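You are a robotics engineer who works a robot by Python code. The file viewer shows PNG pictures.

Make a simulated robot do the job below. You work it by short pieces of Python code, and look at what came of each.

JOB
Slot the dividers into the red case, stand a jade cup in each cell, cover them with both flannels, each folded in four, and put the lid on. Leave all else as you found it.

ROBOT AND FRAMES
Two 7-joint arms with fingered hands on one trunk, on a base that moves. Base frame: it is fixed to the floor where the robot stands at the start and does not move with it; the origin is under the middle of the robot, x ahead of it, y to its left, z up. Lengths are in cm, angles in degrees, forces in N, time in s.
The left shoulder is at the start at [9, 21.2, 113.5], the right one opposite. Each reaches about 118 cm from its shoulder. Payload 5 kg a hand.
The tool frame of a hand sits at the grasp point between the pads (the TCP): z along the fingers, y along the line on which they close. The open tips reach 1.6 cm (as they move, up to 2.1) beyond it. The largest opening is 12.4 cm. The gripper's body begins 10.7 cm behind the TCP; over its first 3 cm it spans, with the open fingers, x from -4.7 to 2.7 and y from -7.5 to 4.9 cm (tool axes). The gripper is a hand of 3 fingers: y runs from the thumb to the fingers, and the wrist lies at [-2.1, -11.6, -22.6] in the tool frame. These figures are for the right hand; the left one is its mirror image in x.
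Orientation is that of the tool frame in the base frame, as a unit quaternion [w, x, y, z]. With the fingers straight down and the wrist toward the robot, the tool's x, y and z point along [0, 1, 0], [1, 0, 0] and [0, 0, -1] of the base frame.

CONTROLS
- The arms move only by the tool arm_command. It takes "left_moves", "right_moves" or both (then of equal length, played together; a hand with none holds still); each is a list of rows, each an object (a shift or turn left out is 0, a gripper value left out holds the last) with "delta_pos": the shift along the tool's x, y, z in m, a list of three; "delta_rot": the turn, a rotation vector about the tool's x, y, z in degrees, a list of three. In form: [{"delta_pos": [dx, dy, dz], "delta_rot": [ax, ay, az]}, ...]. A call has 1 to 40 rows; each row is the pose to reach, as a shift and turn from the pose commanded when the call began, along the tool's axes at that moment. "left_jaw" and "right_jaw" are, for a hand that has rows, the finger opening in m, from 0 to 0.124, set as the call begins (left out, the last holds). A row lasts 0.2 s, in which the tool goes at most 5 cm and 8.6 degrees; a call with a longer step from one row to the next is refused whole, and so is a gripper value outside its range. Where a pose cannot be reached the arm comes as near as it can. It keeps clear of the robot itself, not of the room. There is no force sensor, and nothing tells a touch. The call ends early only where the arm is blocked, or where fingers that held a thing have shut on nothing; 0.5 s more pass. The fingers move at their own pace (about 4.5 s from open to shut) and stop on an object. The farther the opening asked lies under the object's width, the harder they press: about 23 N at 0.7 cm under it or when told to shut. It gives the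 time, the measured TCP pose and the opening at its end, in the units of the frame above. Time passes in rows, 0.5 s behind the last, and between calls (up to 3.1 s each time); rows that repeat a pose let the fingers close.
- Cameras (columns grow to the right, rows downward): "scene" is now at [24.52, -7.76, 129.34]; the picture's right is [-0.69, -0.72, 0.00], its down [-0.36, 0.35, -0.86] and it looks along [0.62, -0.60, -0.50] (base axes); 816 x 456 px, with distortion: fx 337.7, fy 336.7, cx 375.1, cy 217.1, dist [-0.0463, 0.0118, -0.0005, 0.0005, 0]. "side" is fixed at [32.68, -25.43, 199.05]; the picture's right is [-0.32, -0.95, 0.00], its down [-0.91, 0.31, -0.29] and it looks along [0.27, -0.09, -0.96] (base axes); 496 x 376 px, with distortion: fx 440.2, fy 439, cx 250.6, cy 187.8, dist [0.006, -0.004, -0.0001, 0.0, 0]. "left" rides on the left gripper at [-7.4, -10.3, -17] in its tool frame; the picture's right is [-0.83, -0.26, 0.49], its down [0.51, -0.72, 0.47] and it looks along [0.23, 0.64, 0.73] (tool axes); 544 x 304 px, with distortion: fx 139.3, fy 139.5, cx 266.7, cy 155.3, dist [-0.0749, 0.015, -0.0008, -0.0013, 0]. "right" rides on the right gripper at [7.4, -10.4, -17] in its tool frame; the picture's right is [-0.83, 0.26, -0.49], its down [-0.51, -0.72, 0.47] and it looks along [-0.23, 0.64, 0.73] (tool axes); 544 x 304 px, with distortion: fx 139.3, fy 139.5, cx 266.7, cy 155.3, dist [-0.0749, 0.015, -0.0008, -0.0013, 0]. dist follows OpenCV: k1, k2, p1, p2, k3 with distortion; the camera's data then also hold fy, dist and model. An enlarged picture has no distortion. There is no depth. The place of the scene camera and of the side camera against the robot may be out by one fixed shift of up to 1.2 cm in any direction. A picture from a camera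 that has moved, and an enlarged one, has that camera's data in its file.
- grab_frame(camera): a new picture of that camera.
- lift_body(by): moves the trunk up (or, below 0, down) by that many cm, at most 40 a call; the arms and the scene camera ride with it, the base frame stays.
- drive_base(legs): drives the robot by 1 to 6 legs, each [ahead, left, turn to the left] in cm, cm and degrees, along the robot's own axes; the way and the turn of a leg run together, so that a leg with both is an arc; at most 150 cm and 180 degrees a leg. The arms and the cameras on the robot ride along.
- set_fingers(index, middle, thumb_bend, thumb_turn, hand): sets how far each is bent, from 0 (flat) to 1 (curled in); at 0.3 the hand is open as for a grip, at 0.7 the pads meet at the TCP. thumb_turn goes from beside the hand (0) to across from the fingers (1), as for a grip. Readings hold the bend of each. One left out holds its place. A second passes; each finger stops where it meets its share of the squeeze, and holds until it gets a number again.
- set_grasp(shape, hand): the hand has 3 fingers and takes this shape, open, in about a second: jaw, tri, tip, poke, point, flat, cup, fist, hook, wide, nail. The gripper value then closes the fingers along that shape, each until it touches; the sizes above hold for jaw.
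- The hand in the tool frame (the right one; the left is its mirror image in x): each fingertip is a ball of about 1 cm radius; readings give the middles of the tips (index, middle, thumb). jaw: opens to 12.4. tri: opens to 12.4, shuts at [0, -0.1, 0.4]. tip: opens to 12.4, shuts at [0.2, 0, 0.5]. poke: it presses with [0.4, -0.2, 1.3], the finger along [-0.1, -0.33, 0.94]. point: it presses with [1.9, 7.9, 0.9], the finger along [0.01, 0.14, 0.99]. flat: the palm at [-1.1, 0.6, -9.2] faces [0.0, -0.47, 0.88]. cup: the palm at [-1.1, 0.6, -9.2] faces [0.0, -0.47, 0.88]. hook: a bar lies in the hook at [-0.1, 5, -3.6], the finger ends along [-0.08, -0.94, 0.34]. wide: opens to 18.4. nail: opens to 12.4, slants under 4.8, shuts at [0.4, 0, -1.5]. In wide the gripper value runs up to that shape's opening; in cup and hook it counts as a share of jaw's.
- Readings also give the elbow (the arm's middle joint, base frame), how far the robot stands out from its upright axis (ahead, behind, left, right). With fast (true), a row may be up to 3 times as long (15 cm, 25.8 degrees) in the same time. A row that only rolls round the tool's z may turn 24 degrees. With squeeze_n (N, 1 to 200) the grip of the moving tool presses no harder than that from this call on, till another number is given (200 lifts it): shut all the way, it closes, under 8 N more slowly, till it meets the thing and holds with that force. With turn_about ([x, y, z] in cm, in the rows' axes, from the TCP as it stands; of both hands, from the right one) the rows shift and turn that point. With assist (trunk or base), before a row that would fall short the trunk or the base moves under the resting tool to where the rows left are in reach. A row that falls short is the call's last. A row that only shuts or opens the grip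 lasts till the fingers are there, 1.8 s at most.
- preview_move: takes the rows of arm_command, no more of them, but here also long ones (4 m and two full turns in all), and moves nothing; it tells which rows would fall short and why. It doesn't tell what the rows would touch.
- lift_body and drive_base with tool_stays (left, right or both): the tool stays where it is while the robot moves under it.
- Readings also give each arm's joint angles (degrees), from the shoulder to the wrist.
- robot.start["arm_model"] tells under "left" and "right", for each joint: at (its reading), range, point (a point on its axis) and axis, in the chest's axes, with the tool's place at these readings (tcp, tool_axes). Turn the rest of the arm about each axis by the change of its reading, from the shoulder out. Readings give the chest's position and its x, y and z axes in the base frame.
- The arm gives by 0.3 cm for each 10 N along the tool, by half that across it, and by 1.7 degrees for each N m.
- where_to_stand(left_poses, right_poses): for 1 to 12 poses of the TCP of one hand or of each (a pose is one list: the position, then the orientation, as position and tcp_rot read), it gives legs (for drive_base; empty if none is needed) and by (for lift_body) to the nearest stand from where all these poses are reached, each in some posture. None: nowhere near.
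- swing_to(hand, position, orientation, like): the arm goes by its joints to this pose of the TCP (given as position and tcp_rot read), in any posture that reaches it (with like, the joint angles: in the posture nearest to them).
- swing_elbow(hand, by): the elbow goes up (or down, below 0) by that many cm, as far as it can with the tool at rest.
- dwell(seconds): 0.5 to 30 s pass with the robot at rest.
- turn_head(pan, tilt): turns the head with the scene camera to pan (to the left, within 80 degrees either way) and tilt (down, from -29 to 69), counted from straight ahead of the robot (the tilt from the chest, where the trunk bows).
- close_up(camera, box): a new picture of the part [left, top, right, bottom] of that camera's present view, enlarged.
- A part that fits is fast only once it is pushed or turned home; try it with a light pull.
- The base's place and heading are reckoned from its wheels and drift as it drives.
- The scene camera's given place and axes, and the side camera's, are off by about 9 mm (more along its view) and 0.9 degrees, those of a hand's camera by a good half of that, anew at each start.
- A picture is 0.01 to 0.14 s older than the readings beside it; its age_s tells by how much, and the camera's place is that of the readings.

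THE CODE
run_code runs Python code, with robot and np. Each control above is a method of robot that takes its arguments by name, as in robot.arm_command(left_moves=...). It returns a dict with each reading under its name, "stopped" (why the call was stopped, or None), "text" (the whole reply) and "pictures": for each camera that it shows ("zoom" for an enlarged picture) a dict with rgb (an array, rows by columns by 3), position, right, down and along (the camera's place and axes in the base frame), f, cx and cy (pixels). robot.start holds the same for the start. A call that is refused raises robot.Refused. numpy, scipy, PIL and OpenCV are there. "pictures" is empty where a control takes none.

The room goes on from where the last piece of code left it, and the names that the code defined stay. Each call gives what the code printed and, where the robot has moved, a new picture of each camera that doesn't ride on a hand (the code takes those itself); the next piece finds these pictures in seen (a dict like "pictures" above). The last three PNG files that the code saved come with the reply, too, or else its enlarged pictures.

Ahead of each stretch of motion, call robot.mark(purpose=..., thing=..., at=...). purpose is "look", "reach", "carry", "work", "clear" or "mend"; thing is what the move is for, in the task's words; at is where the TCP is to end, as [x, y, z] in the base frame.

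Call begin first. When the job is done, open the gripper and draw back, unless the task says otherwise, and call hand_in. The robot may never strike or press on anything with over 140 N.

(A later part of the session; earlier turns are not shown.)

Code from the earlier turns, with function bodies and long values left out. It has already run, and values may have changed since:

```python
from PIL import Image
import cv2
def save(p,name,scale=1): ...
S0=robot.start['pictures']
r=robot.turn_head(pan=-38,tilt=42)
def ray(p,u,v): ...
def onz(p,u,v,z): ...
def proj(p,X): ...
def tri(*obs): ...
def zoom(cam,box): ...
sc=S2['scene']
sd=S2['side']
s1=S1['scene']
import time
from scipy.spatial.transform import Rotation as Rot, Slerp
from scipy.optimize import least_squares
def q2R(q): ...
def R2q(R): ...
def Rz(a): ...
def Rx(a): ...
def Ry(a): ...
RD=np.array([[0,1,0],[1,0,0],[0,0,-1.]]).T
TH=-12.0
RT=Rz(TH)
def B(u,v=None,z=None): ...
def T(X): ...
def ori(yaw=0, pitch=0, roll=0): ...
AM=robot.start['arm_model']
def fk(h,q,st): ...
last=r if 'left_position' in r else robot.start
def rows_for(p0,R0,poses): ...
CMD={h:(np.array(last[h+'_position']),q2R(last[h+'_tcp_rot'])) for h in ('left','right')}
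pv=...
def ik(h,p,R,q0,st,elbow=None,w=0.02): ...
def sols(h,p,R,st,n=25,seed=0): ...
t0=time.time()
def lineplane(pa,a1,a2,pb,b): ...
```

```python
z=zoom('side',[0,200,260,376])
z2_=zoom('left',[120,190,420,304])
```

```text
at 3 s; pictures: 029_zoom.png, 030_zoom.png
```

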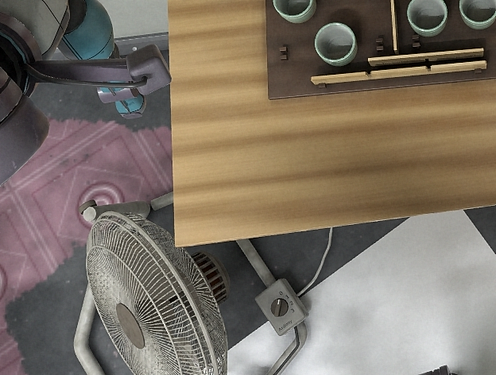

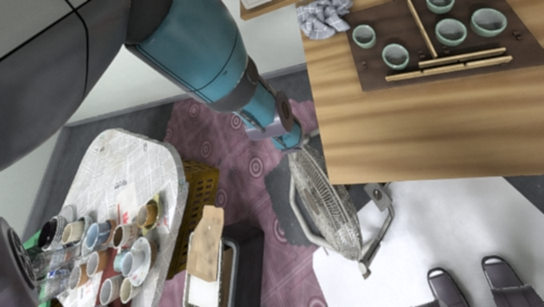

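```python
import pickle,os
def mosaic(cam,box,mag=6):
    W,H={'scene':(816,456),'side':(496,376),'left':(544,304),'right':(544,304)}[cam]
    tw,th=W/mag,H/mag
    nx=max(1,int(np.ceil((box[2]-box[0]-tw)/(tw*0.85)))+1); ny=max(1,int(np.ceil((box[3]-box[1]-th)/(th*0.85)))+1)
    xs=np.linspace(box[0],max(box[0],box[2]-tw),nx); ys=np.linspace(box[1],max(box[1],box[3]-th),ny)
    tiles=[]
    for y in ys:
        for x in xs:
            x=min(max(x,0),W-tw); y=min(max(y,0),H-th)
            tiles.append(zoom(cam,[int(round(x)),int(round(y)),int(round(x+tw)),int(round(y+th))]))
    F=float(np.median([t['f'] for t in tiles]))
    x0=min(-t['cx']/t['f'] for t in tiles); y0=min(-t['cy']/t['f'] for t in tiles)
    x1=max((t['rgb'].shape[1]-t['cx'])/t['f'] for t in tiles); y1=max((t['rgb'].shape[0]-t['cy'])/t['f'] for t in tiles)
    Wm,Hm=int((x1-x0)*F),int((y1-y0)*F)
    acc=np.zeros((Hm,Wm,3),np.float32);ws=np.zeros((Hm,Wm),np.float32)
    for t in tiles:
        s=F/t['f']; M=np.array([[s,0,-t['cx']*s-x0*F],[0,s,-t['cy']*s-y0*F]])
        h,w=t['rgb'].shape[:2]
        wt=np.minimum.outer(np.minimum(np.arange(h),h-1-np.arange(h)),np.minimum(np.arange(w),w-1-np.arange(w))).astype(np.float32)
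        wt=np.clip(wt-1,0,40)
        im=cv2.warpAffine(t['rgb'].astype(np.float32),M,(Wm,Hm),flags=cv2.INTER_CUBIC); wt=cv2.warpAffine(wt,M,(Wm,Hm))
        acc+=im*wt[...,None]; ws+=wt
    out={k:tiles[0][k] for k in ('position','right','down','along')}
    out.update(f=F,cx=-x0*F,cy=-y0*F,rgb=np.clip(acc/np.maximum(ws,1e-3)[...,None],0,255).astype(np.uint8),cam=cam)
    return out
t0=time.time()
M={}
M['A_tray']=mosaic('scene',[195,160,435,330])
M['A_case']=mosaic('scene',[430,150,645,305])
M['S_tray']=mosaic('side',[130,130,290,245])
M['S_case']=mosaic('side',[295,175,435,280])
print(time.time()-t0,{k:v['rgb'].shape for k,v in M.items()})
save(M['A_tray'],'m.png')
```

```text
11.024675607681274 {'A_tray': (1016, 1440, 3), 'A_case': (926, 1289, 3), 'S_tray': (684, 953, 3), 'S_case': (625, 833, 3)}
at 3 s; pictures: m.png
```

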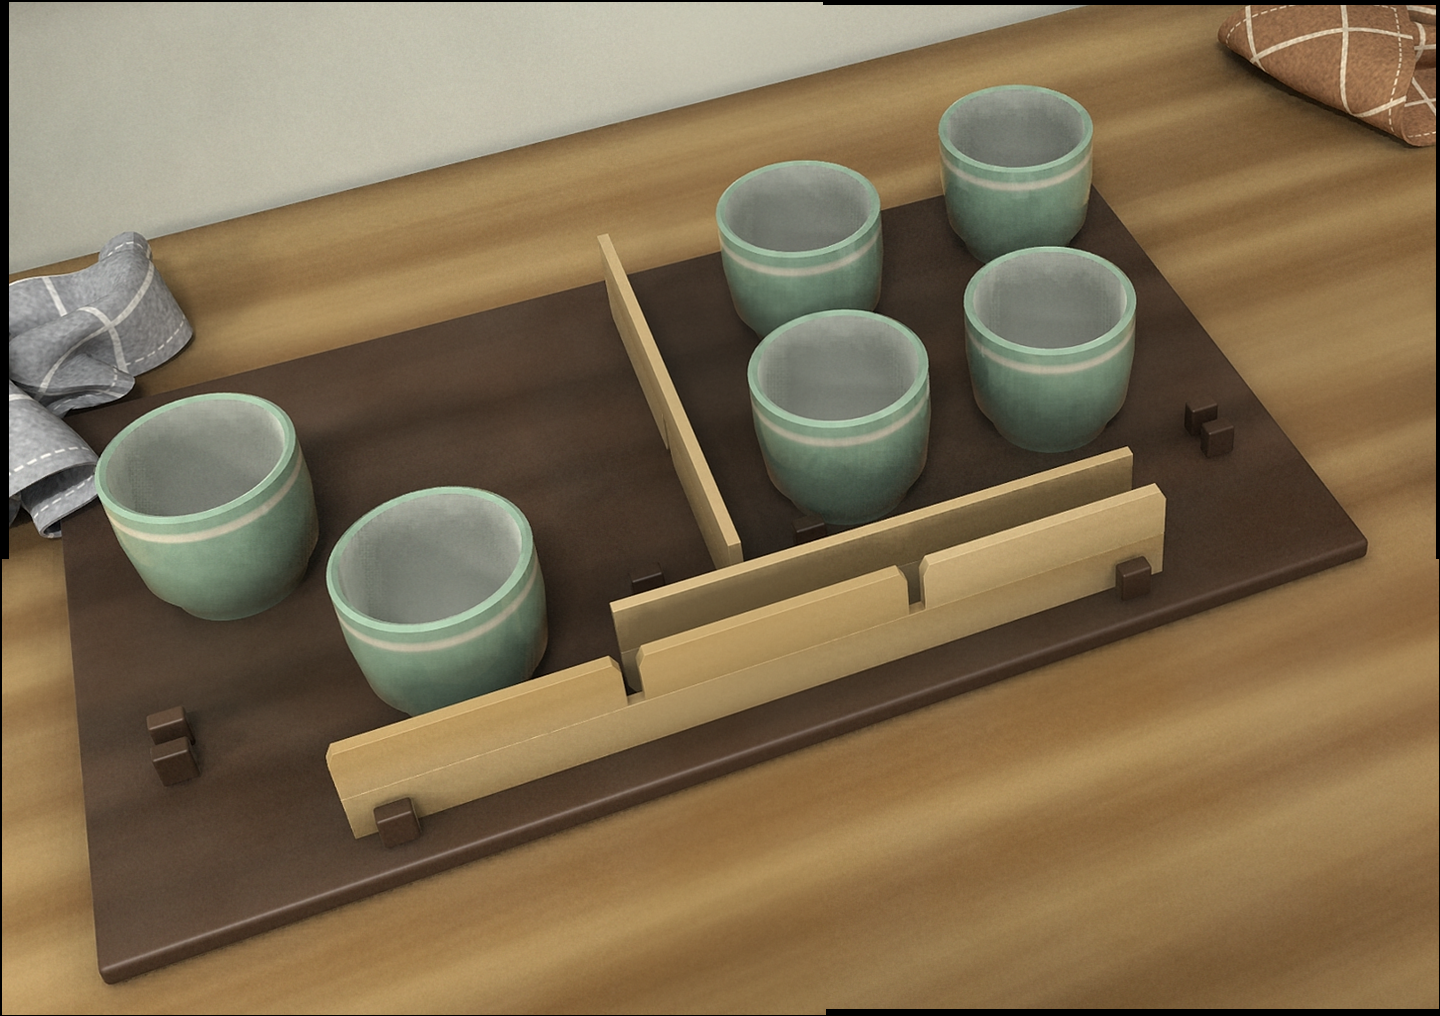

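```python
def show(r,hs=('left','right')):
    global last
    last=r
    print('t',r['t'],'stopped',r['stopped'],'base',r['robot x, y, heading'],'chest',r['chest position'],'out',r['stands out'])
    for h in hs:
        print(h,'T',T(r[h+'_position']),'open',r[h+'_opening'],'q',r[h+'_joint angles'],'elbow',T(r[h+'_elbow']).round(0))
    for k in r:
        if 'short' in k or 'note' in k or 'block' in k: print(k,r[k])
def sync(r,hs=('left','right')):
    for h in hs: CMD[h]=(np.array(r[h+'_position'],float),q2R(r[h+'_tcp_rot']))
robot.mark(purpose='reach',thing='long divider',at=[64,-16,80])
r=robot.drive_base(legs=[[-3.6,6.9,-33]])
show(r);sync(r);print(r['text'][-400:])
```

```text
t 5.3 stopped None base [-1.23, 7.25, -33.0] chest [4.67, 3.49, 114.65] out [70.0, 29.0, 45.0, 65.0]
left T [ 51.54 -17.8  135.12] open 12.36 q [149.8, 22.5, -61.9, 102.6, 84.5, -115.4, 76.6] elbow [ 56.  24. 135.]
right T [  9.65 -41.86 134.  ] open 12.38 q [93.4, 135.1, -7.6, 124.9, 135.1, -82.3, 18.9] elbow [-40. -38. 134.]
, -7.24, 0.23]]
right_joint angles: [93.4, 135.1, -7.6, 124.9, 135.1, -82.3, 18.9]
right_elbow: [-46.81, -28.99, 133.51]
trunk travel left (down, up): [-32.7, 23.7]
robot x, y, heading: [-1.23, 7.25, -33.0]
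stands out: [70.0, 29.0, 45.0, 65.0]
chest position: [4.67, 3.49, 114.65]
chest axes: [[0.6977, -0.4535, -0.5546], [0.5449, 0.8385, 0.0], [0.465, -0.3022, 0.8321]]
head pan, tilt: [-37.9, 42.1]
at 5 s; pictures: scene, side
```

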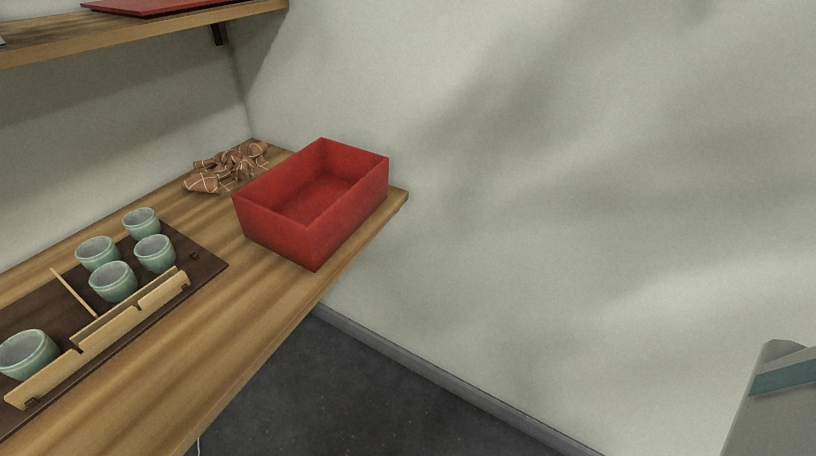

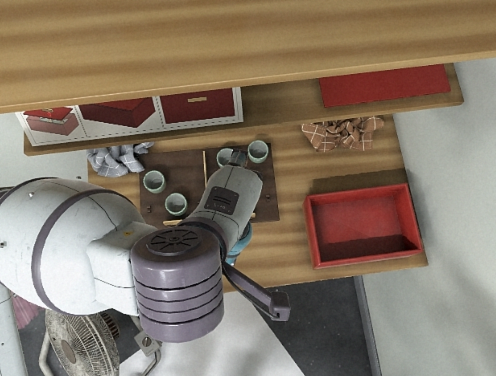

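```python
M['S_case']=mosaic('side',[295,175,435,280])
r=robot.lift_body(by=20,tool_stays='both')
show(r);sync(r);print(r['chest axes'],r['trunk travel left (down, up)'],r['head pan, tilt'])
save(M['S_case'],'m.png')
```

```text
t 8.4 stopped None base [-1.22, 7.25, -33.0] chest [1.8, 5.34, 130.13] out [70.0, 31.0, 48.0, 68.0]
left T [ 51.61 -17.84 134.97] open 12.36 q [129.5, 27.9, -72.1, 114.6, 77.6, -104.8, 82.7] elbow [ 56.  28. 144.]
right T [  9.78 -41.87 133.87] open 12.38 q [91.8, 131.2, -28.4, 142.2, 120.2, -70.6, 24.8] elbow [-44. -40. 143.]
[[0.7779, -0.5056, -0.3731], [0.545, 0.8384, 0.0], [0.3128, -0.2033, 0.9278]] [-48.4, 8.0] [-37.9, 42.1]
at 8 s; pictures: scene, side, m.png
```

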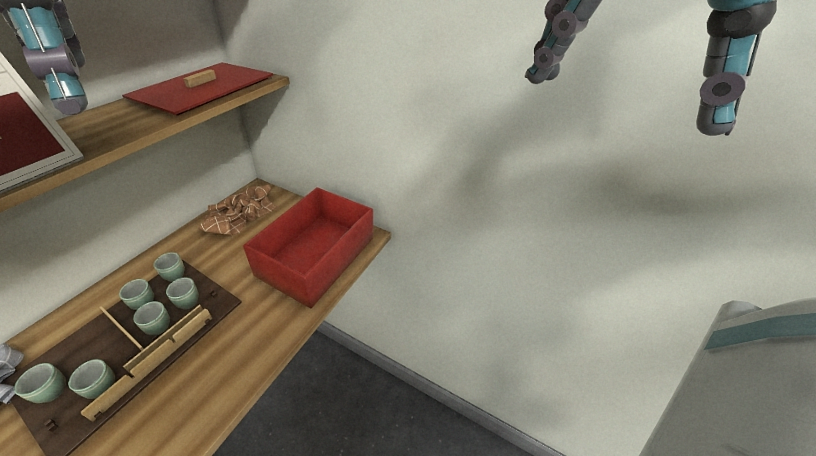

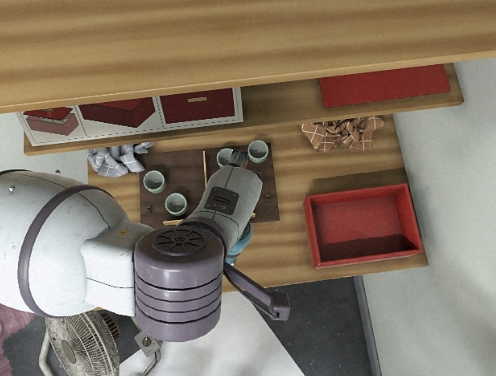

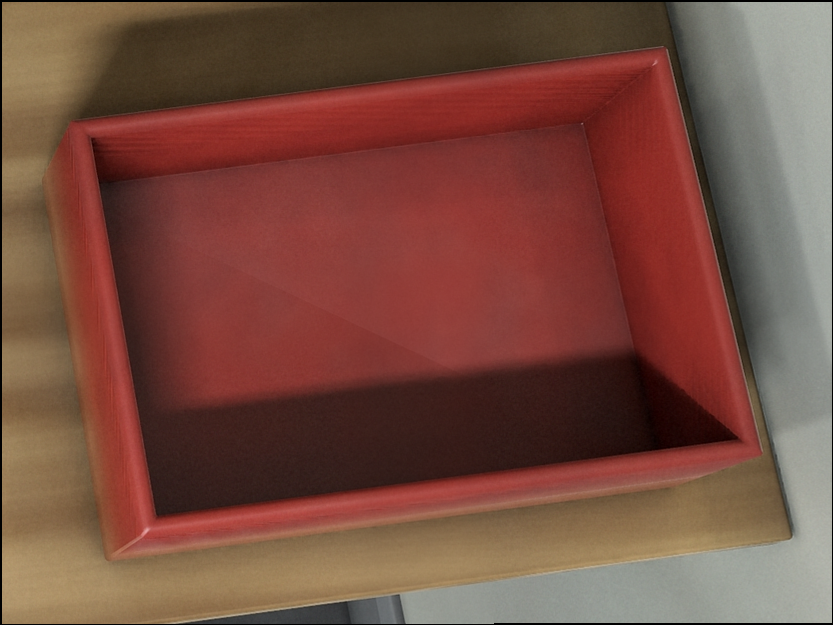

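```python
S3=dict(seen); st3=r
def tips(st,h):
    p=np.array(st[h+'_position']);R=q2R(st[h+'_tcp_rot'])
    return np.array(st[h+'_fingertips'])@R.T+p
def draw(p,pts,name=None,rad=None,color=(0,255,0),im=None):
    if im is None: im=p['rgb'].astype(np.uint8).copy()
    for X in np.atleast_2d(pts):
        u,v=proj(p,X)
        if not (abs(u)<1e4 and abs(v)<1e4): continue
        d=(np.array(X)-p['position'])@p['along']
        if d<0: continue
        if rad: cv2.circle(im,(int(u*16),int(v*16)),int(rad*p['f']/d*16),color,1,cv2.LINE_AA,4)
        cv2.drawMarker(im,(int(round(u)),int(round(v))),color,cv2.MARKER_CROSS,7,1)
    if name: Image.fromarray(im).save(name)
    return im
M['B_rh']=mosaic('scene',[500,0,800,150],mag=4)
M['B_lh']=mosaic('scene',[0,0,140,150],mag=4)
M['B_case']=mosaic('scene',[235,180,395,315])
draw(M['B_rh'],tips(r,'right'),'a.png',1.0); draw(M['B_lh'],tips(r,'left'),'b.png',1.0)
print(M['B_rh']['position'],tips(r,'right'))
```

```text
[ 11.22  -8.25 144.32] [[  7.35 -46.1  133.45]
 [  6.06 -48.17 133.43]
 [ -5.24 -39.1  133.6 ]]
at 8 s; pictures: a.png, b.png
```

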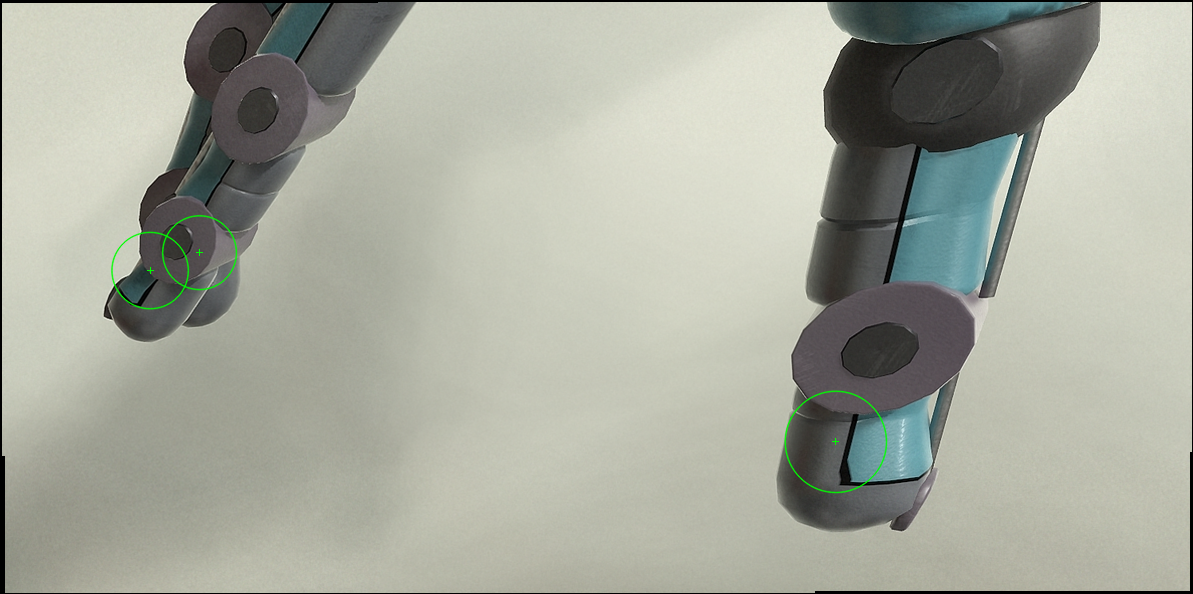

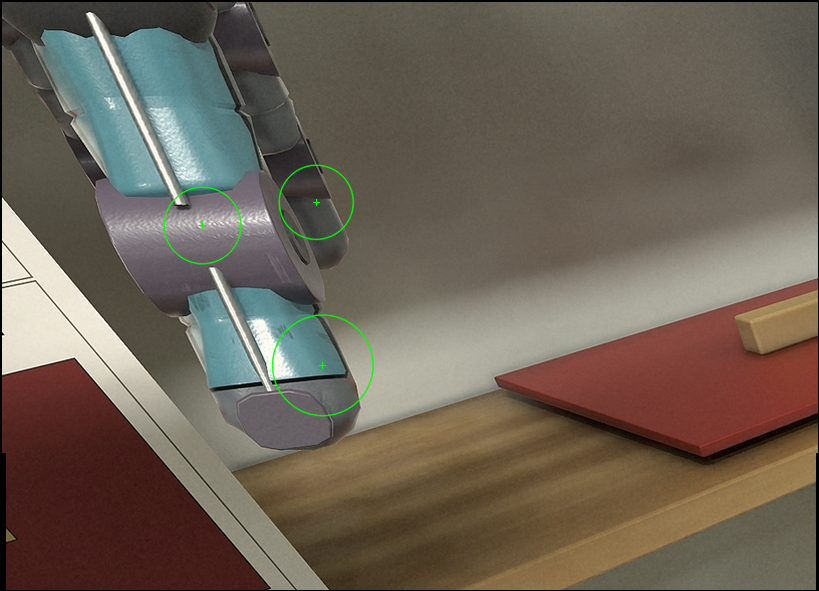

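```python
def fkfast_make(h):
    m=AM[h]; ax=np.array(m['axis']);ax/=np.linalg.norm(ax,axis=1)[:,None]; pt=np.array(m['point']); at=np.array(m['at'])
    K=[np.array([[0,-a[2],a[1]],[a[2],0,-a[0]],[-a[1],a[0],0]]) for a in ax]; K2=[k@k for k in K]; I=np.eye(3)
    tcp=np.array(m['tcp']); ta=np.array(m['tool_axes']).T
    U,_,V=np.linalg.svd(ta); ta=U@V
    def f(q,C,c):
        R=C.copy();t=c.copy();P=np.empty((7,3));A=np.empty((7,3)); d=np.radians(np.array(q)-at)
        for i in range(7):
            P[i]=R@pt[i]+t; A[i]=R@ax[i]
            Ri=I+np.sin(d[i])*K[i]+(1-np.cos(d[i]))*K2[i]
            t=R@(pt[i]-Ri@pt[i])+t; R=R@Ri
        return R@tcp+t,R@ta,P,A
    return f
FK={h:fkfast_make(h) for h in ('left','right')}
def fk(h,q,st):
    return FK[h](q,np.array(st['chest axes']).T,np.array(st['chest position'],float))[:3]
def ik(h,p,R,q0,st,elbow=None,it=80):
    rng=np.array(AM[h]['range']); q=np.array(q0,float); C=np.array(st['chest axes']).T; c=np.array(st['chest position'],float)
    for k in range(it):
        pp,RR,P,A=FK[h](q,C,c)
        e=np.r_[p-pp,30*cv2.Rodrigues(R@RR.T)[0].ravel()]
        J=np.r_[np.cross(A,pp-P).T,30*A.T]
        Jp=J.T@np.linalg.inv(J@J.T+0.5*np.eye(6)); dq=Jp@e
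        if elbow is not None and k<it-10:
            Je=np.cross(A,P[3]-P).T; Je[:,3:]=0
            n=np.linalg.svd(J)[2][-1]; g=Je@n
            dq+=n*np.clip(0.5*(g@(elbow-P[3]))/(g@g+1e-6),-0.15,0.15)
        dq=np.degrees(dq); s=np.abs(dq).max()
        if s>15: dq*=15/s
        q=np.clip(q+dq,rng[:,0],rng[:,1])
        if s<0.01: break
    pp,RR,P,A=FK[h](q,C,c)
    return q,np.linalg.norm(pp-p),np.degrees(np.linalg.norm(cv2.Rodrigues(R@RR.T)[0])),P
def marg(h,q):
    rng=np.array(AM[h]['range']); return np.minimum(q-rng[:,0],rng[:,1]-q).min()
KR=[('wait',B(60,-25,100),ori()),('long pick',B(65.5,-2,78.5),ori()),('case hi',B(57,-43,95),ori()),('case',B(57,-43,79),ori()),('caseR-90',B(57,-55,79),ori(-90)),('s2 -90',B(77,-10,79),ori(-90)),('s2 +90',B(77,-10,79),ori(90)),('cup',B(83,-26,81),ori(-45)),('cell',B(55,-57,81),ori(45))]
for el in [B(15,-40,85),B(15,-55,110)]:
  for q0 in ([20,30,0,100,90,80,-90],[20,30,0,100,-90,-80,90],[20,30,0,100,0,80,0],[20,30,0,100,0,-80,0],[20,30,0,100,90,-80,90],[20,30,0,100,-90,80,-90]):
    print('seed',q0,T(el))
    q=q0
    for n,p,R in KR:
        q,e,a,P=ik('right',p,R,q,last,el)
        if n=='wait' and (e>0.1 or a>0.5): break
        print('  ',n,q.round(0),round(e,1),round(a,1),'m',round(marg('right',q)),T(P[3]).round(0))
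```

```text
seed [20, 30, 0, 100, 90, 80, -90] [ 15. -40.  85.]
seed [20, 30, 0, 100, -90, -80, 90] [ 15. -40.  85.]
   wait [  56.   17.  -23.  115.   26. -100.   14.] 0.0 0.0 m 15 [ 17. -37.  93.]
   long pick [ 58.  11. -59.  97.  13. -77.  41.] 0.0 0.0 m 34 [ 20. -31.  92.]
   case hi [ 48.  17.  -2. 108.  30. -96.  -9.] 0.0 0.0 m 19 [ 12. -37.  90.]
   case [ 39.  19.  -6.  99.  29. -77. -11.] 0.0 0.0 m 38 [  5. -35.  87.]
   caseR-90 [  50.   18.  -16.   86.  -13. -101.   73.] 0.0 0.0 m 14 [ 12. -37.  91.]
   s2 -90 [  74.  -11.  -55.   50.    1. -108.  111.] 0.0 0.0 m 7 [ 35. -17. 103.]
   s2 +90 [ 78.  -3. -41.  39.  69. -85. -85.] 0.0 0.0 m 20 [ 35. -25. 105.]
   cup [ 71.   3. -43.  61.   1. -79.  60.] 0.0 0.0 m 26 [ 30. -28. 100.]
   cell [  55.   17.   13.   72.   45. -101.  -75.] 0.0 0.0 m 14 [ 15. -39.  93.]
seed [20, 30, 0, 100, 0, 80, 0] [ 15. -40.  85.]
   wait [  56.   17.  -23.  115.   26. -100.   14.] 0.0 0.0 m 15 [ 17. -37.  93.]
   long pick [ 58.  11. -59.  97.  13. -77.  41.] 0.0 0.0 m 34 [ 20. -31.  92.]
   case hi [ 48.  17.  -2. 108.  30. -96.  -9.] 0.0 0.0 m 19 [ 12. -37.  90.]
   case [ 39.  19.  -6.  99.  29. -77. -11.] 0.0 0.0 m 38 [  5. -35.  87.]
   caseR-90 [  50.   18.  -16.   86.  -13. -101.   73.] 0.0 0.0 m 14 [ 12. -37.  91.]
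   s2 -90 [  74.  -11.  -55.   50.    1. -108.  111.] 0.0 0.0 m 7 [ 35. -17. 103.]
   s2 +90 [ 78.  -3. -41.  39.  69. -85. -85.] 0.0 0.0 m 20 [ 35. -25. 105.]
   cup [ 71.   3. -43.  61.   1. -79.  60.] 0.0 0.0 m 26 [ 30. -28. 100.]
   cell [  55.   17.   13.   72.   45. -101.  -75.] 0.0 0.0 m 14 [ 15. -39.  93.]
seed [20, 30, 0, 100, 0, -80, 0] [ 15. -40.  85.]
   wait [  56.   17.  -23.  115.   26. -100.   14.] 0.0 0.0 m 15 [ 17. -37.  93.]
   long pick [ 58.  11. -59.  97.  13. -77.  41.] 0.0 0.0 m 34 [ 20. -31.  92.]
   case hi [ 48.  17.  -2. 108.  30. -96.  -9.] 0.0 0.0 m 19 [ 12. -37.  90.]
   case [ 39.  19.  -6.  99.  29. -77. -11.] 0.0 0.0 m 38 [  5. -35.  87.]
   caseR-90 [  50.   18.  -16.   86.  -13. -101.   73.] 0.0 0.0 m 14 [ 12. -37.  91.]
   s2 -90 [  74.  -11.  -55.   50.    1. -108.  111.] 0.0 0.0 m 7 [ 35. -17. 103.]
   s2 +90 [ 78.  -3. -41.  39.  69. -85. -85.] 0.0 0.0 m 20 [ 35. -25. 105.]
   cup [ 71.   3. -43.  61.   1. -79.  60.] 0.0 0.0 m 26 [ 30. -28. 100.]
   cell [  55.   17.   13.   72.   45. -101.  -75.] 0.0 0.0 m 14 [ 15. -39.  93.]
seed [20, 30, 0, 100, 90, -80, 90] [ 15. -40.  85.]
   wait [  56.   17.  -23.  115.   26. -100.   14.] 0.0 0.0 m 15 [ 17. -37.  93.]
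   long pick [ 58.  11. -59.  97.  13. -77.  41.] 0.0 0.0 m 34 [ 20. -31.  92.]
   case hi [ 48.  17.  -2. 108.  30. -96.  -9.] 0.0 0.0 m 19 [ 12. -37.  90.]
   case [ 39.  19.  -6.  99.  29. -77. -11.] 0.0 0.0 m 38 [  5. -35.  87.]
   caseR-90 [  50.   18.  -16.   86.  -13. -101.   73.] 0.0 0.0 m 14 [ 12. -37.  91.]
   s2 -90 [  74.  -11.  -55.   50.    1. -108.  111.] 0.0 0.0 m 7 [ 35. -17. 103.]
   s2 +90 [ 78.  -3. -41.  39.  69. -85. -85.] 0.0 0.0 m 20 [ 35. -25. 105.]
   cup [ 71.   3. -43.  61.   1. -79.  60.] 0.0 0.0 m 26 [ 30. -28. 100.]
   cell [  55.   17.   13.   72.   45. -101.  -75.] 0.0 0.0 m 14 [ 15. -39.  93.]
seed [20, 30, 0, 100, -90, 80, -90] [ 15. -40.  85.]
   wait [  56.   17.  -23.  115. -154.  100. -166.] 0.0 0.0 m 6 [ 17. -37.  93.]
   long pick [  61.   13.  -62.   97. -164.   76. -136.] 0.4 0.9 m 0 [ 21. -33.  94.]
   case hi [  52.   35.  -18.  108. -138.   85. -172.] 0.1 1.4 m 0 [  7. -48.  97.]
   case [  45.   38.  -27.   99. -140.   65. -172.] 0.1 1.2 m 0 [  2. -47.  95.]
   caseR-90 [  62.   37.  -46.   86. -164.  100.  -83.] 0.4 1.0 m 0 [ 11. -50. 101.]
   s2 -90 [  79.   -9.  -67.   50. -164.  107.  -63.] 0.0 0.0 m 0 [ 36. -19. 105.]
   s2 +90 [  78.   -3.  -41.   39. -111.   85.   95.] 0.0 0.0 m 20 [ 35. -25. 105.]
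   cup [  51.  -21.   -1.   84. -164.   66.  172.] 21.2 54.2 m 0 [24. -7. 92.]
   cell [  55.   17.   13.   72. -135.  101.  105.] 0.0 0.0 m 14 [ 15. -39.  93.]
seed [20, 30, 0, 100, 90, 80, -90] [ 15. -55. 110.]
seed [20, 30, 0, 100, -90, -80, 90] [ 15. -55. 110.]
   wait [ 79.  41. -59. 115.  46. -80.  42.] 0.0 0.0 m 29 [ 15. -54. 111.]
   long pick [ 82.  18. -89.  97.  27. -68.  67.] 0.0 0.0 m 41 [ 28. -40. 106.]
   case hi [ 65.  52. -43. 108.  53. -69.  21.] 0.0 0.0 m 36 [  4. -57. 108.]
   case [ 77.  55. -77.  99.  48. -44.  33.] 0.0 0.0 m 45 [  5. -59. 113.]
   caseR-90 [ 80.  44. -76.  86.  33. -94. 112.] 0.0 0.0 m 21 [ 13. -55. 111.]
   s2 -90 [  87.   -7.  -84.   50.   36. -103.  125.] 0.0 0.0 m 12 [ 38. -22. 110.]
   s2 +90 [ 170.  -23.    3.    2.   93.  -80. -172.] 129.3 138.6 m 0 [ 20.  -5. 169.]
   cup [ 170.  -22.    3.    2.   80.  -96. -172.] 125.3 135.7 m 0 [ 20.  -6. 169.]
   cell [ 170.   45.  -15.    2.   59.   -8. -172.] 138.7 141.0 m 0 [ -3. -51. 160.]
seed [20, 30, 0, 100, 0, 80, 0] [ 15. -55. 110.]
   wait [ 79.  41. -59. 115.  46. -80.  42.] 0.0 0.0 m 29 [ 15. -54. 111.]
   long pick [ 82.  18. -89.  97.  27. -68.  67.] 0.0 0.0 m 41 [ 28. -40. 106.]
   case hi [ 65.  52. -43. 108.  53. -69.  21.] 0.0 0.0 m 36 [  4. -57. 108.]
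   case [ 77.  55. -77.  99.  48. -44.  33.] 0.0 0.0 m 45 [  5. -59. 113.]
   caseR-90 [ 80.  44. -76.  86.  33. -94. 112.] 0.0 0.0 m 21 [ 13. -55. 111.]
   s2 -90 [  87.   -7.  -84.   50.   36. -103.  125.] 0.0 0.0 m 12 [ 38. -22. 110.]
   s2 +90 [ 170.  -23.    3.    2.   93.  -80. -172.] 129.3 138.6 m 0 [ 20.  -5. 169.]
   cup [ 170.  -22.    3.    2.   80.  -96. -172.] 125.3 135.7 m 0 [ 20.  -6. 169.]
   cell [ 170.   45.  -15.    2.   59.   -8. -172.] 138.7 141.0 m 0 [ -3. -51. 160.]
seed [20, 30, 0, 100, 0, -80, 0] [ 15. -55. 110.]
   wait [ 79.  41. -59. 115.  46. -80.  42.] 0.0 0.0 m 29 [ 15. -54. 111.]
   long pick [ 82.  18. -89.  97.  27. -68.  67.] 0.0 0.0 m 41 [ 28. -40. 106.]
   case hi [ 65.  52. -43. 108.  53. -69.  21.] 0.0 0.0 m 36 [  4. -57. 108.]
   case [ 77.  55. -77.  99.  48. -44.  33.] 0.0 0.0 m 45 [  5. -59. 113.]
   caseR-90 [ 80.  44. -76.  86.  33. -94. 112.] 0.0 0.0 m 21 [ 13. -55. 111.]
   s2 -90 [  87.   -7.  -84.   50.   36. -103.  125.] 0.0 0.0 m 12 [ 38. -22. 110.]
   s2 +90 [ 170.  -23.    3.    2.   93.  -80. -172.] 129.3 138.6 m 0 [ 20.  -5. 169.]
   cup [ 170.  -22.    3.    2.   80.  -96. -172.] 125.3 135.7 m 0 [ 20.  -6. 169.]
   cell [ 170.   45.  -15.    2.   59.   -8. -172.] 138.7 141.0 m 0 [ -3. -51. 160.]
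seed [20, 30, 0, 100, 90, -80, 90] [ 15. -55. 110.]
   wait [ 79.  41. -59. 115.  46. -80.  42.] 0.0 0.0 m 29 [ 15. -54. 111.]
   long pick [ 82.  18. -89.  97.  27. -68.  67.] 0.0 0.0 m 41 [ 28. -40. 106.]
   case hi [ 65.  52. -43. 108.  53. -69.  21.] 0.0 0.0 m 36 [  4. -57. 108.]
   case [ 77.  55. -77.  99.  48. -44.  33.] 0.0 0.0 m 45 [  5. -59. 113.]
   caseR-90 [ 80.  44. -76.  86.  33. -94. 112.] 0.0 0.0 m 21 [ 13. -55. 111.]
   s2 -90 [  87.   -7.  -84.   50.   36. -103.  125.] 0.0 0.0 m 12 [ 38. -22. 110.]
   s2 +90 [ 170.  -23.    3.    2.   93.  -80. -172.] 129.3 138.6 m 0 [ 20.  -5. 169.]
   cup [ 170.  -22.    3.    2.   80.  -96. -172.] 125.3 135.7 m 0 [ 20.  -6. 169.]
   cell [ 170.   45.  -15.    2.   59.   -8. -172.] 138.7 141.0 m 0 [ -3. -51. 160.]
seed [20, 30, 0, 100, -90, 80, -90] [ 15. -55. 110.]
   wait [  79.   41.  -59.  115. -134.   80. -138.] 0.0 0.0 m 29 [ 15. -54. 111.]
   long pick [  82.   18.  -89.   97. -153.   68. -113.] 0.0 0.0 m 11 [ 28. -40. 106.]
   case hi [  65.   52.  -43.  108. -127.   69. -159.] 0.0 0.0 m 13 [  4. -57. 108.]
   case [  77.   55.  -77.   99. -132.   44. -147.] 0.0 0.0 m 25 [  5. -59. 113.]
   caseR-90 [  80.   44.  -76.   86. -147.   94.  -68.] 0.0 0.0 m 17 [ 13. -55. 111.]
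   s2 -90 [  87.   -7.  -84.   50. -144.  103.  -55.] 0.0 0.0 m 12 [ 38. -22. 110.]
   s2 +90 [ 89.   3. -80.  39. -74.  71.  95.] 0.0 0.0 m 26 [ 37. -30. 112.]
   cup [  51.  -21.   -2.   83. -164.   66.  172.] 20.7 54.0 m 0 [24. -8. 92.]
   cell [ 69.  51. -52.  72. -82.  64. 118.] 0.0 0.0 m 51 [  5. -57. 109.]
at 8 s; pictures: none, as the robot has not moved
```

```python
def simswing(h,q1,st,n=8):
    q0=np.array(st[h+'_joint angles'])
    for f in np.linspace(0,1,n+1):
        p,R,P=fk(h,q0+(q1-q0)*f,st); print('  ',round(f,2),'tcp',T(p).round(0),'wrist',T(P[5]).round(0),'elb',T(P[3]).round(0))
pLw,RLw=B(63,4,99),ori(-30)
qL,e,a,P=ik('left',pLw,RLw,[60,20,-30,110,30,-90,20],last,B(25,50,100)); print(qL.round(0),e,a,marg('left',qL)); simswing('left',qL,last,6)
for n,p,R in [('cup2',B(73,-3,81),ori(-35)),('over',B(57,-40,97),ori(-45)),('cell',B(55,-44,81),ori(-45))]:
    q,e,a,P=ik('left',p,R,qL,last,B(35,35,95)); print(n,q.round(0),round(e,1),round(marg('left',q)),T(P[3]).round(0))
pRw,RRw=B(58,-27,99),ori()
qR,e,a,P=ik('right',pRw,RRw,[68,30,-42,115,38,-90,28],last,B(15,-47,100)); print(qR.round(0),e,a,marg('right',qR)); simswing('right',qR,last,10)
```

```text
[ 48.  41. -22. 128.  36. -95.  33.] 1.0053932156374664e-06 0.0 15.572314051611414
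   0.0 tcp [ 52. -18. 135.] wrist [ 42. -12. 157.] elb [ 56.  28. 144.]
   0.17 tcp [ 54. -18. 130.] wrist [ 45.  -9. 152.] elb [ 58.  29. 134.]
   0.33 tcp [ 56. -16. 124.] wrist [ 49.  -6. 147.] elb [ 57.  31. 125.]
   0.5 tcp [ 59. -13. 118.] wrist [ 52.  -3. 141.] elb [ 55.  34. 116.]
   0.67 tcp [ 61.  -9. 112.] wrist [ 54.   2. 134.] elb [ 51.  37. 108.]
   0.83 tcp [ 62.  -3. 105.] wrist [ 55.   6. 128.] elb [ 46.  41. 102.]
   1.0 tcp [63.  4. 99.] wrist [ 54.  12. 122.] elb [39. 46. 98.]
cup2 [ 45.  28. -26. 102.  27. -74.  16.] 0.0 41 [36. 37. 91.]
over [ 72.   1. -52.  92.  22. -89.  35.] 0.0 24 [ 45.   9. 100.]
cell [ 67.  -0. -61.  80.  16. -73.  40.] 0.0 23 [41.  9. 97.]
[ 61.  33. -36. 117.  38. -91.  27.] 3.914785805158181e-07 0.0 24.449870831163494
   0.0 tcp [ 10. -42. 134.] wrist [ -2. -40. 156.] elb [-44. -40. 143.]
   0.1 tcp [ 14. -45. 132.] wrist [  3. -42. 155.] elb [-39. -47. 141.]
   0.2 tcp [ 19. -47. 130.] wrist [  8. -45. 153.] elb [-33. -52. 139.]
   0.3 tcp [ 25. -48. 128.] wrist [ 13. -46. 150.] elb [-27. -57. 136.]
   0.4 tcp [ 30. -49. 124.] wrist [ 19. -47. 147.] elb [-21. -60. 132.]
   0.5 tcp [ 36. -48. 120.] wrist [ 24. -47. 143.] elb [-14. -62. 127.]
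   0.6 tcp [ 41. -46. 116.] wrist [ 30. -45. 139.] elb [ -7. -62. 121.]
   0.7 tcp [ 46. -43. 112.] wrist [ 35. -43. 134.] elb [ -1. -61. 116.]
   0.8 tcp [ 51. -39. 107.] wrist [ 39. -39. 130.] elb [  4. -58. 110.]
   0.9 tcp [ 55. -33. 103.] wrist [ 43. -35. 125.] elb [  9. -53. 104.]
   1.0 tcp [ 58. -27.  99.] wrist [ 46. -29. 122.] elb [ 13. -48.  99.]
at 8 s; pictures: none, as the robot has not moved
```

```python
def L(x): return [float(v) for v in x]
robot.mark(purpose='reach',thing='jade cup that blocks the long divider',at=L(B(73,-3,81)))
r=robot.swing_to(hand='left',position=L(pLw),orientation=R2q(RLw),like=L(qL))
show(r,['left'])
if r['stopped'] is None:
    robot.mark(purpose='reach',thing='long divider',at=L(B(65.5,-2,78.5)))
    r=robot.drive_base(legs=[[0,7,0]],tool_stays='left'); show(r); sync(r)
    qR,e,a,P=ik('right',pRw,RRw,qR,last,B(15,-42,98)); print(qR.round(0),e,a,marg('right',qR)); simswing('right',qR,last,8)
```

```text
t 13.3 stopped None base [-1.22, 7.25, -33.0] chest [1.78, 5.35, 130.18] out [73.0, 31.0, 65.0, 68.0]
left T [63.03  4.03 98.94] open 12.36 q [54.3, 49.0, -31.6, 128.2, 40.8, -88.7, 40.2] elbow [ 41.  50. 103.]
t 16.4 stopped stopped in leg 1: the robot was blocked (the scanner: something stands in the base's way); the commanded pose is now the measured one base [-0.05, 9.93, -33.0] chest [3.18, 7.52, 130.2] out [73.0, 31.0, 63.0, 68.0]
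left T [63.05  4.05 98.99] open 12.36 q [55.9, 46.0, -33.7, 128.4, 38.7, -91.1, 41.5] elbow [ 43.  50. 102.]
right T [ 10.65 -39.46 134.01] open 12.38 q [91.8, 131.2, -28.3, 142.1, 120.3, -70.7, 24.8] elbow [-43. -37. 143.]
[ 56.  30. -28. 117.  36. -93.  21.] 5.174598828316305e-07 0.0 21.62813815928253
   0.0 tcp [ 11. -39. 134.] wrist [ -1. -37. 157.] elb [-43. -37. 143.]
   0.12 tcp [ 16. -43. 132.] wrist [  5. -40. 155.] elb [-37. -46. 141.]
   0.25 tcp [ 23. -45. 130.] wrist [ 12. -43. 152.] elb [-29. -53. 138.]
   0.38 tcp [ 30. -46. 126.] wrist [ 19. -44. 149.] elb [-21. -57. 133.]
   0.5 tcp [ 37. -46. 121.] wrist [ 25. -44. 144.] elb [-12. -60. 126.]
   0.62 tcp [ 44. -43. 116.] wrist [ 32. -43. 138.] elb [ -4. -59. 119.]
   0.75 tcp [ 50. -39. 110.] wrist [ 37. -40. 133.] elb [  3. -56. 111.]
   0.88 tcp [ 54. -34. 104.] wrist [ 42. -35. 127.] elb [  8. -51. 103.]
   1.0 tcp [ 58. -27.  99.] wrist [ 46. -29. 122.] elb [ 13. -43.  96.]
at 16 s; pictures: scene, side
```

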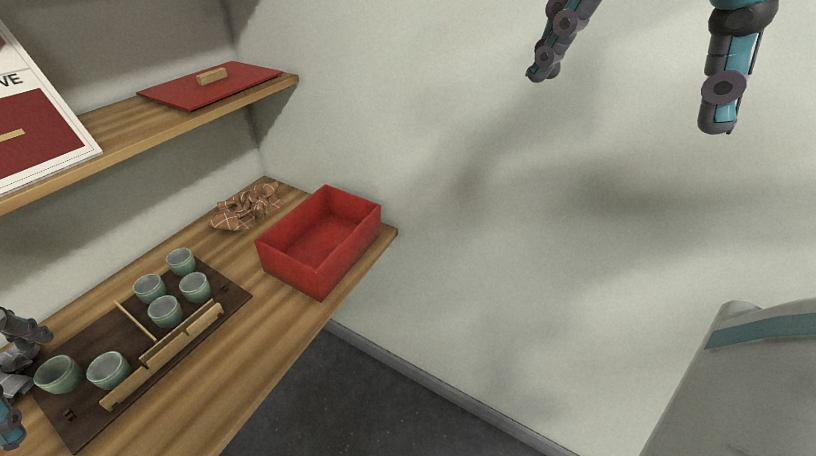

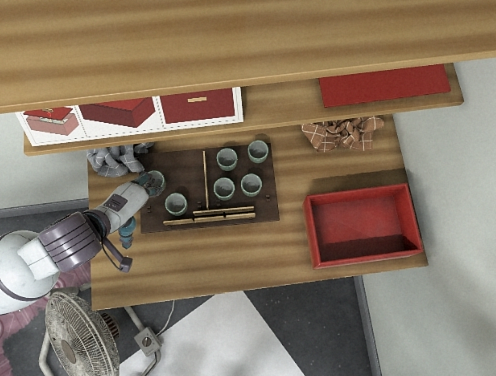

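```python
M['C_rh']=mosaic('scene',[500,0,800,150],mag=4); M['C_rh']['st']=last
robot.mark(purpose='look',thing='dividers and red case',at=L(CMD['left'][0]))
r=robot.turn_head(pan=5,tilt=48); last=r; stC=r
sc=r['pictures']['scene'] if 'scene' in r['pictures'] else robot.grab_frame(camera='scene')['pictures']['scene']
gl=robot.grab_frame(camera='left')['pictures']['left']
save(gl,'l.png',2)
```

```text
at 18 s; pictures: scene, side, l.png
```

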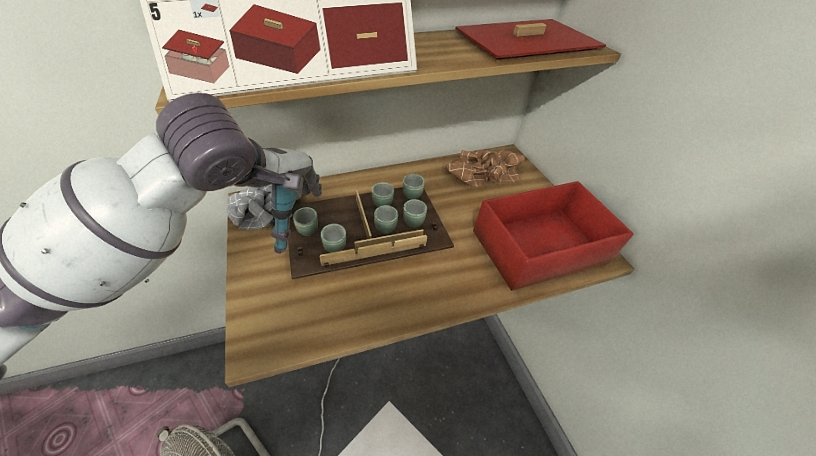

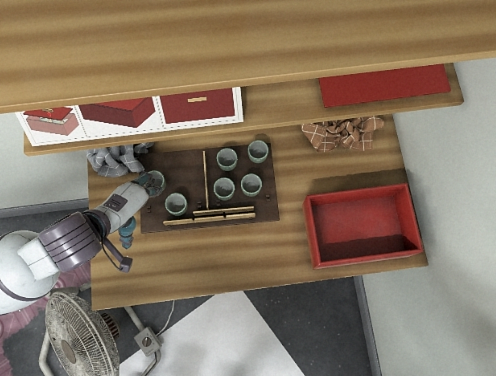

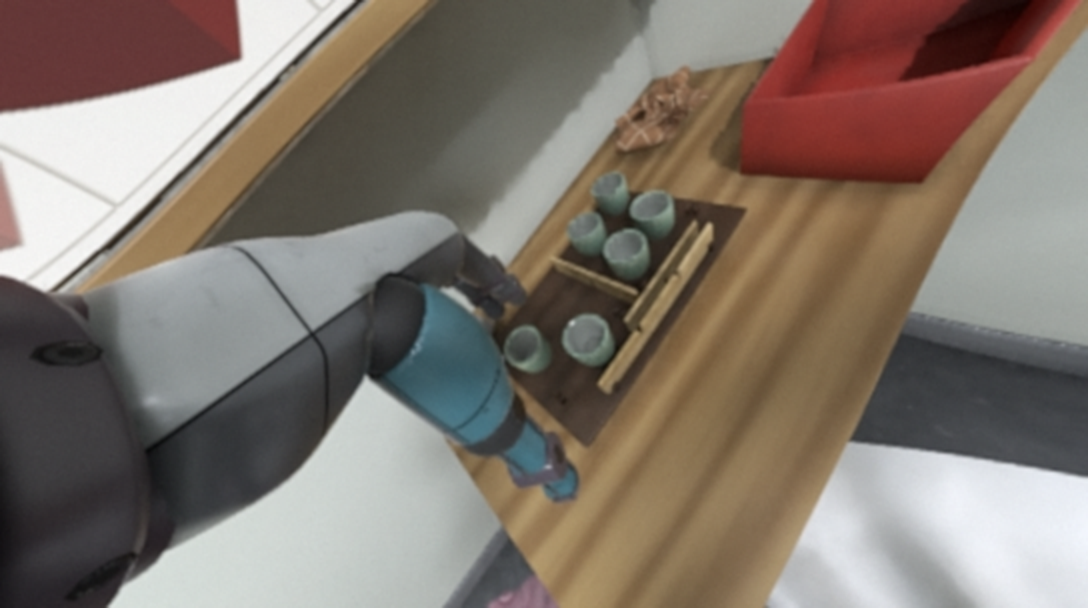

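```python
M['C_tray']=mosaic('scene',[262,165,462,285]); M['C_case']=mosaic('scene',[465,175,645,295])
M['L1']=mosaic('left',[235,75,385,230],mag=6); M['L1']['st']=last
M['L1c']=mosaic('left',[355,0,544,105],mag=4); M['L1c']['st']=last
M['S_lh']=mosaic('side',[95,160,178,255])
save(M['C_tray'],'a.png');save(M['C_case'],'b.png');save(M['L1'],'c.png')
```

```text
at 18 s; pictures: a.png, b.png, c.png
```

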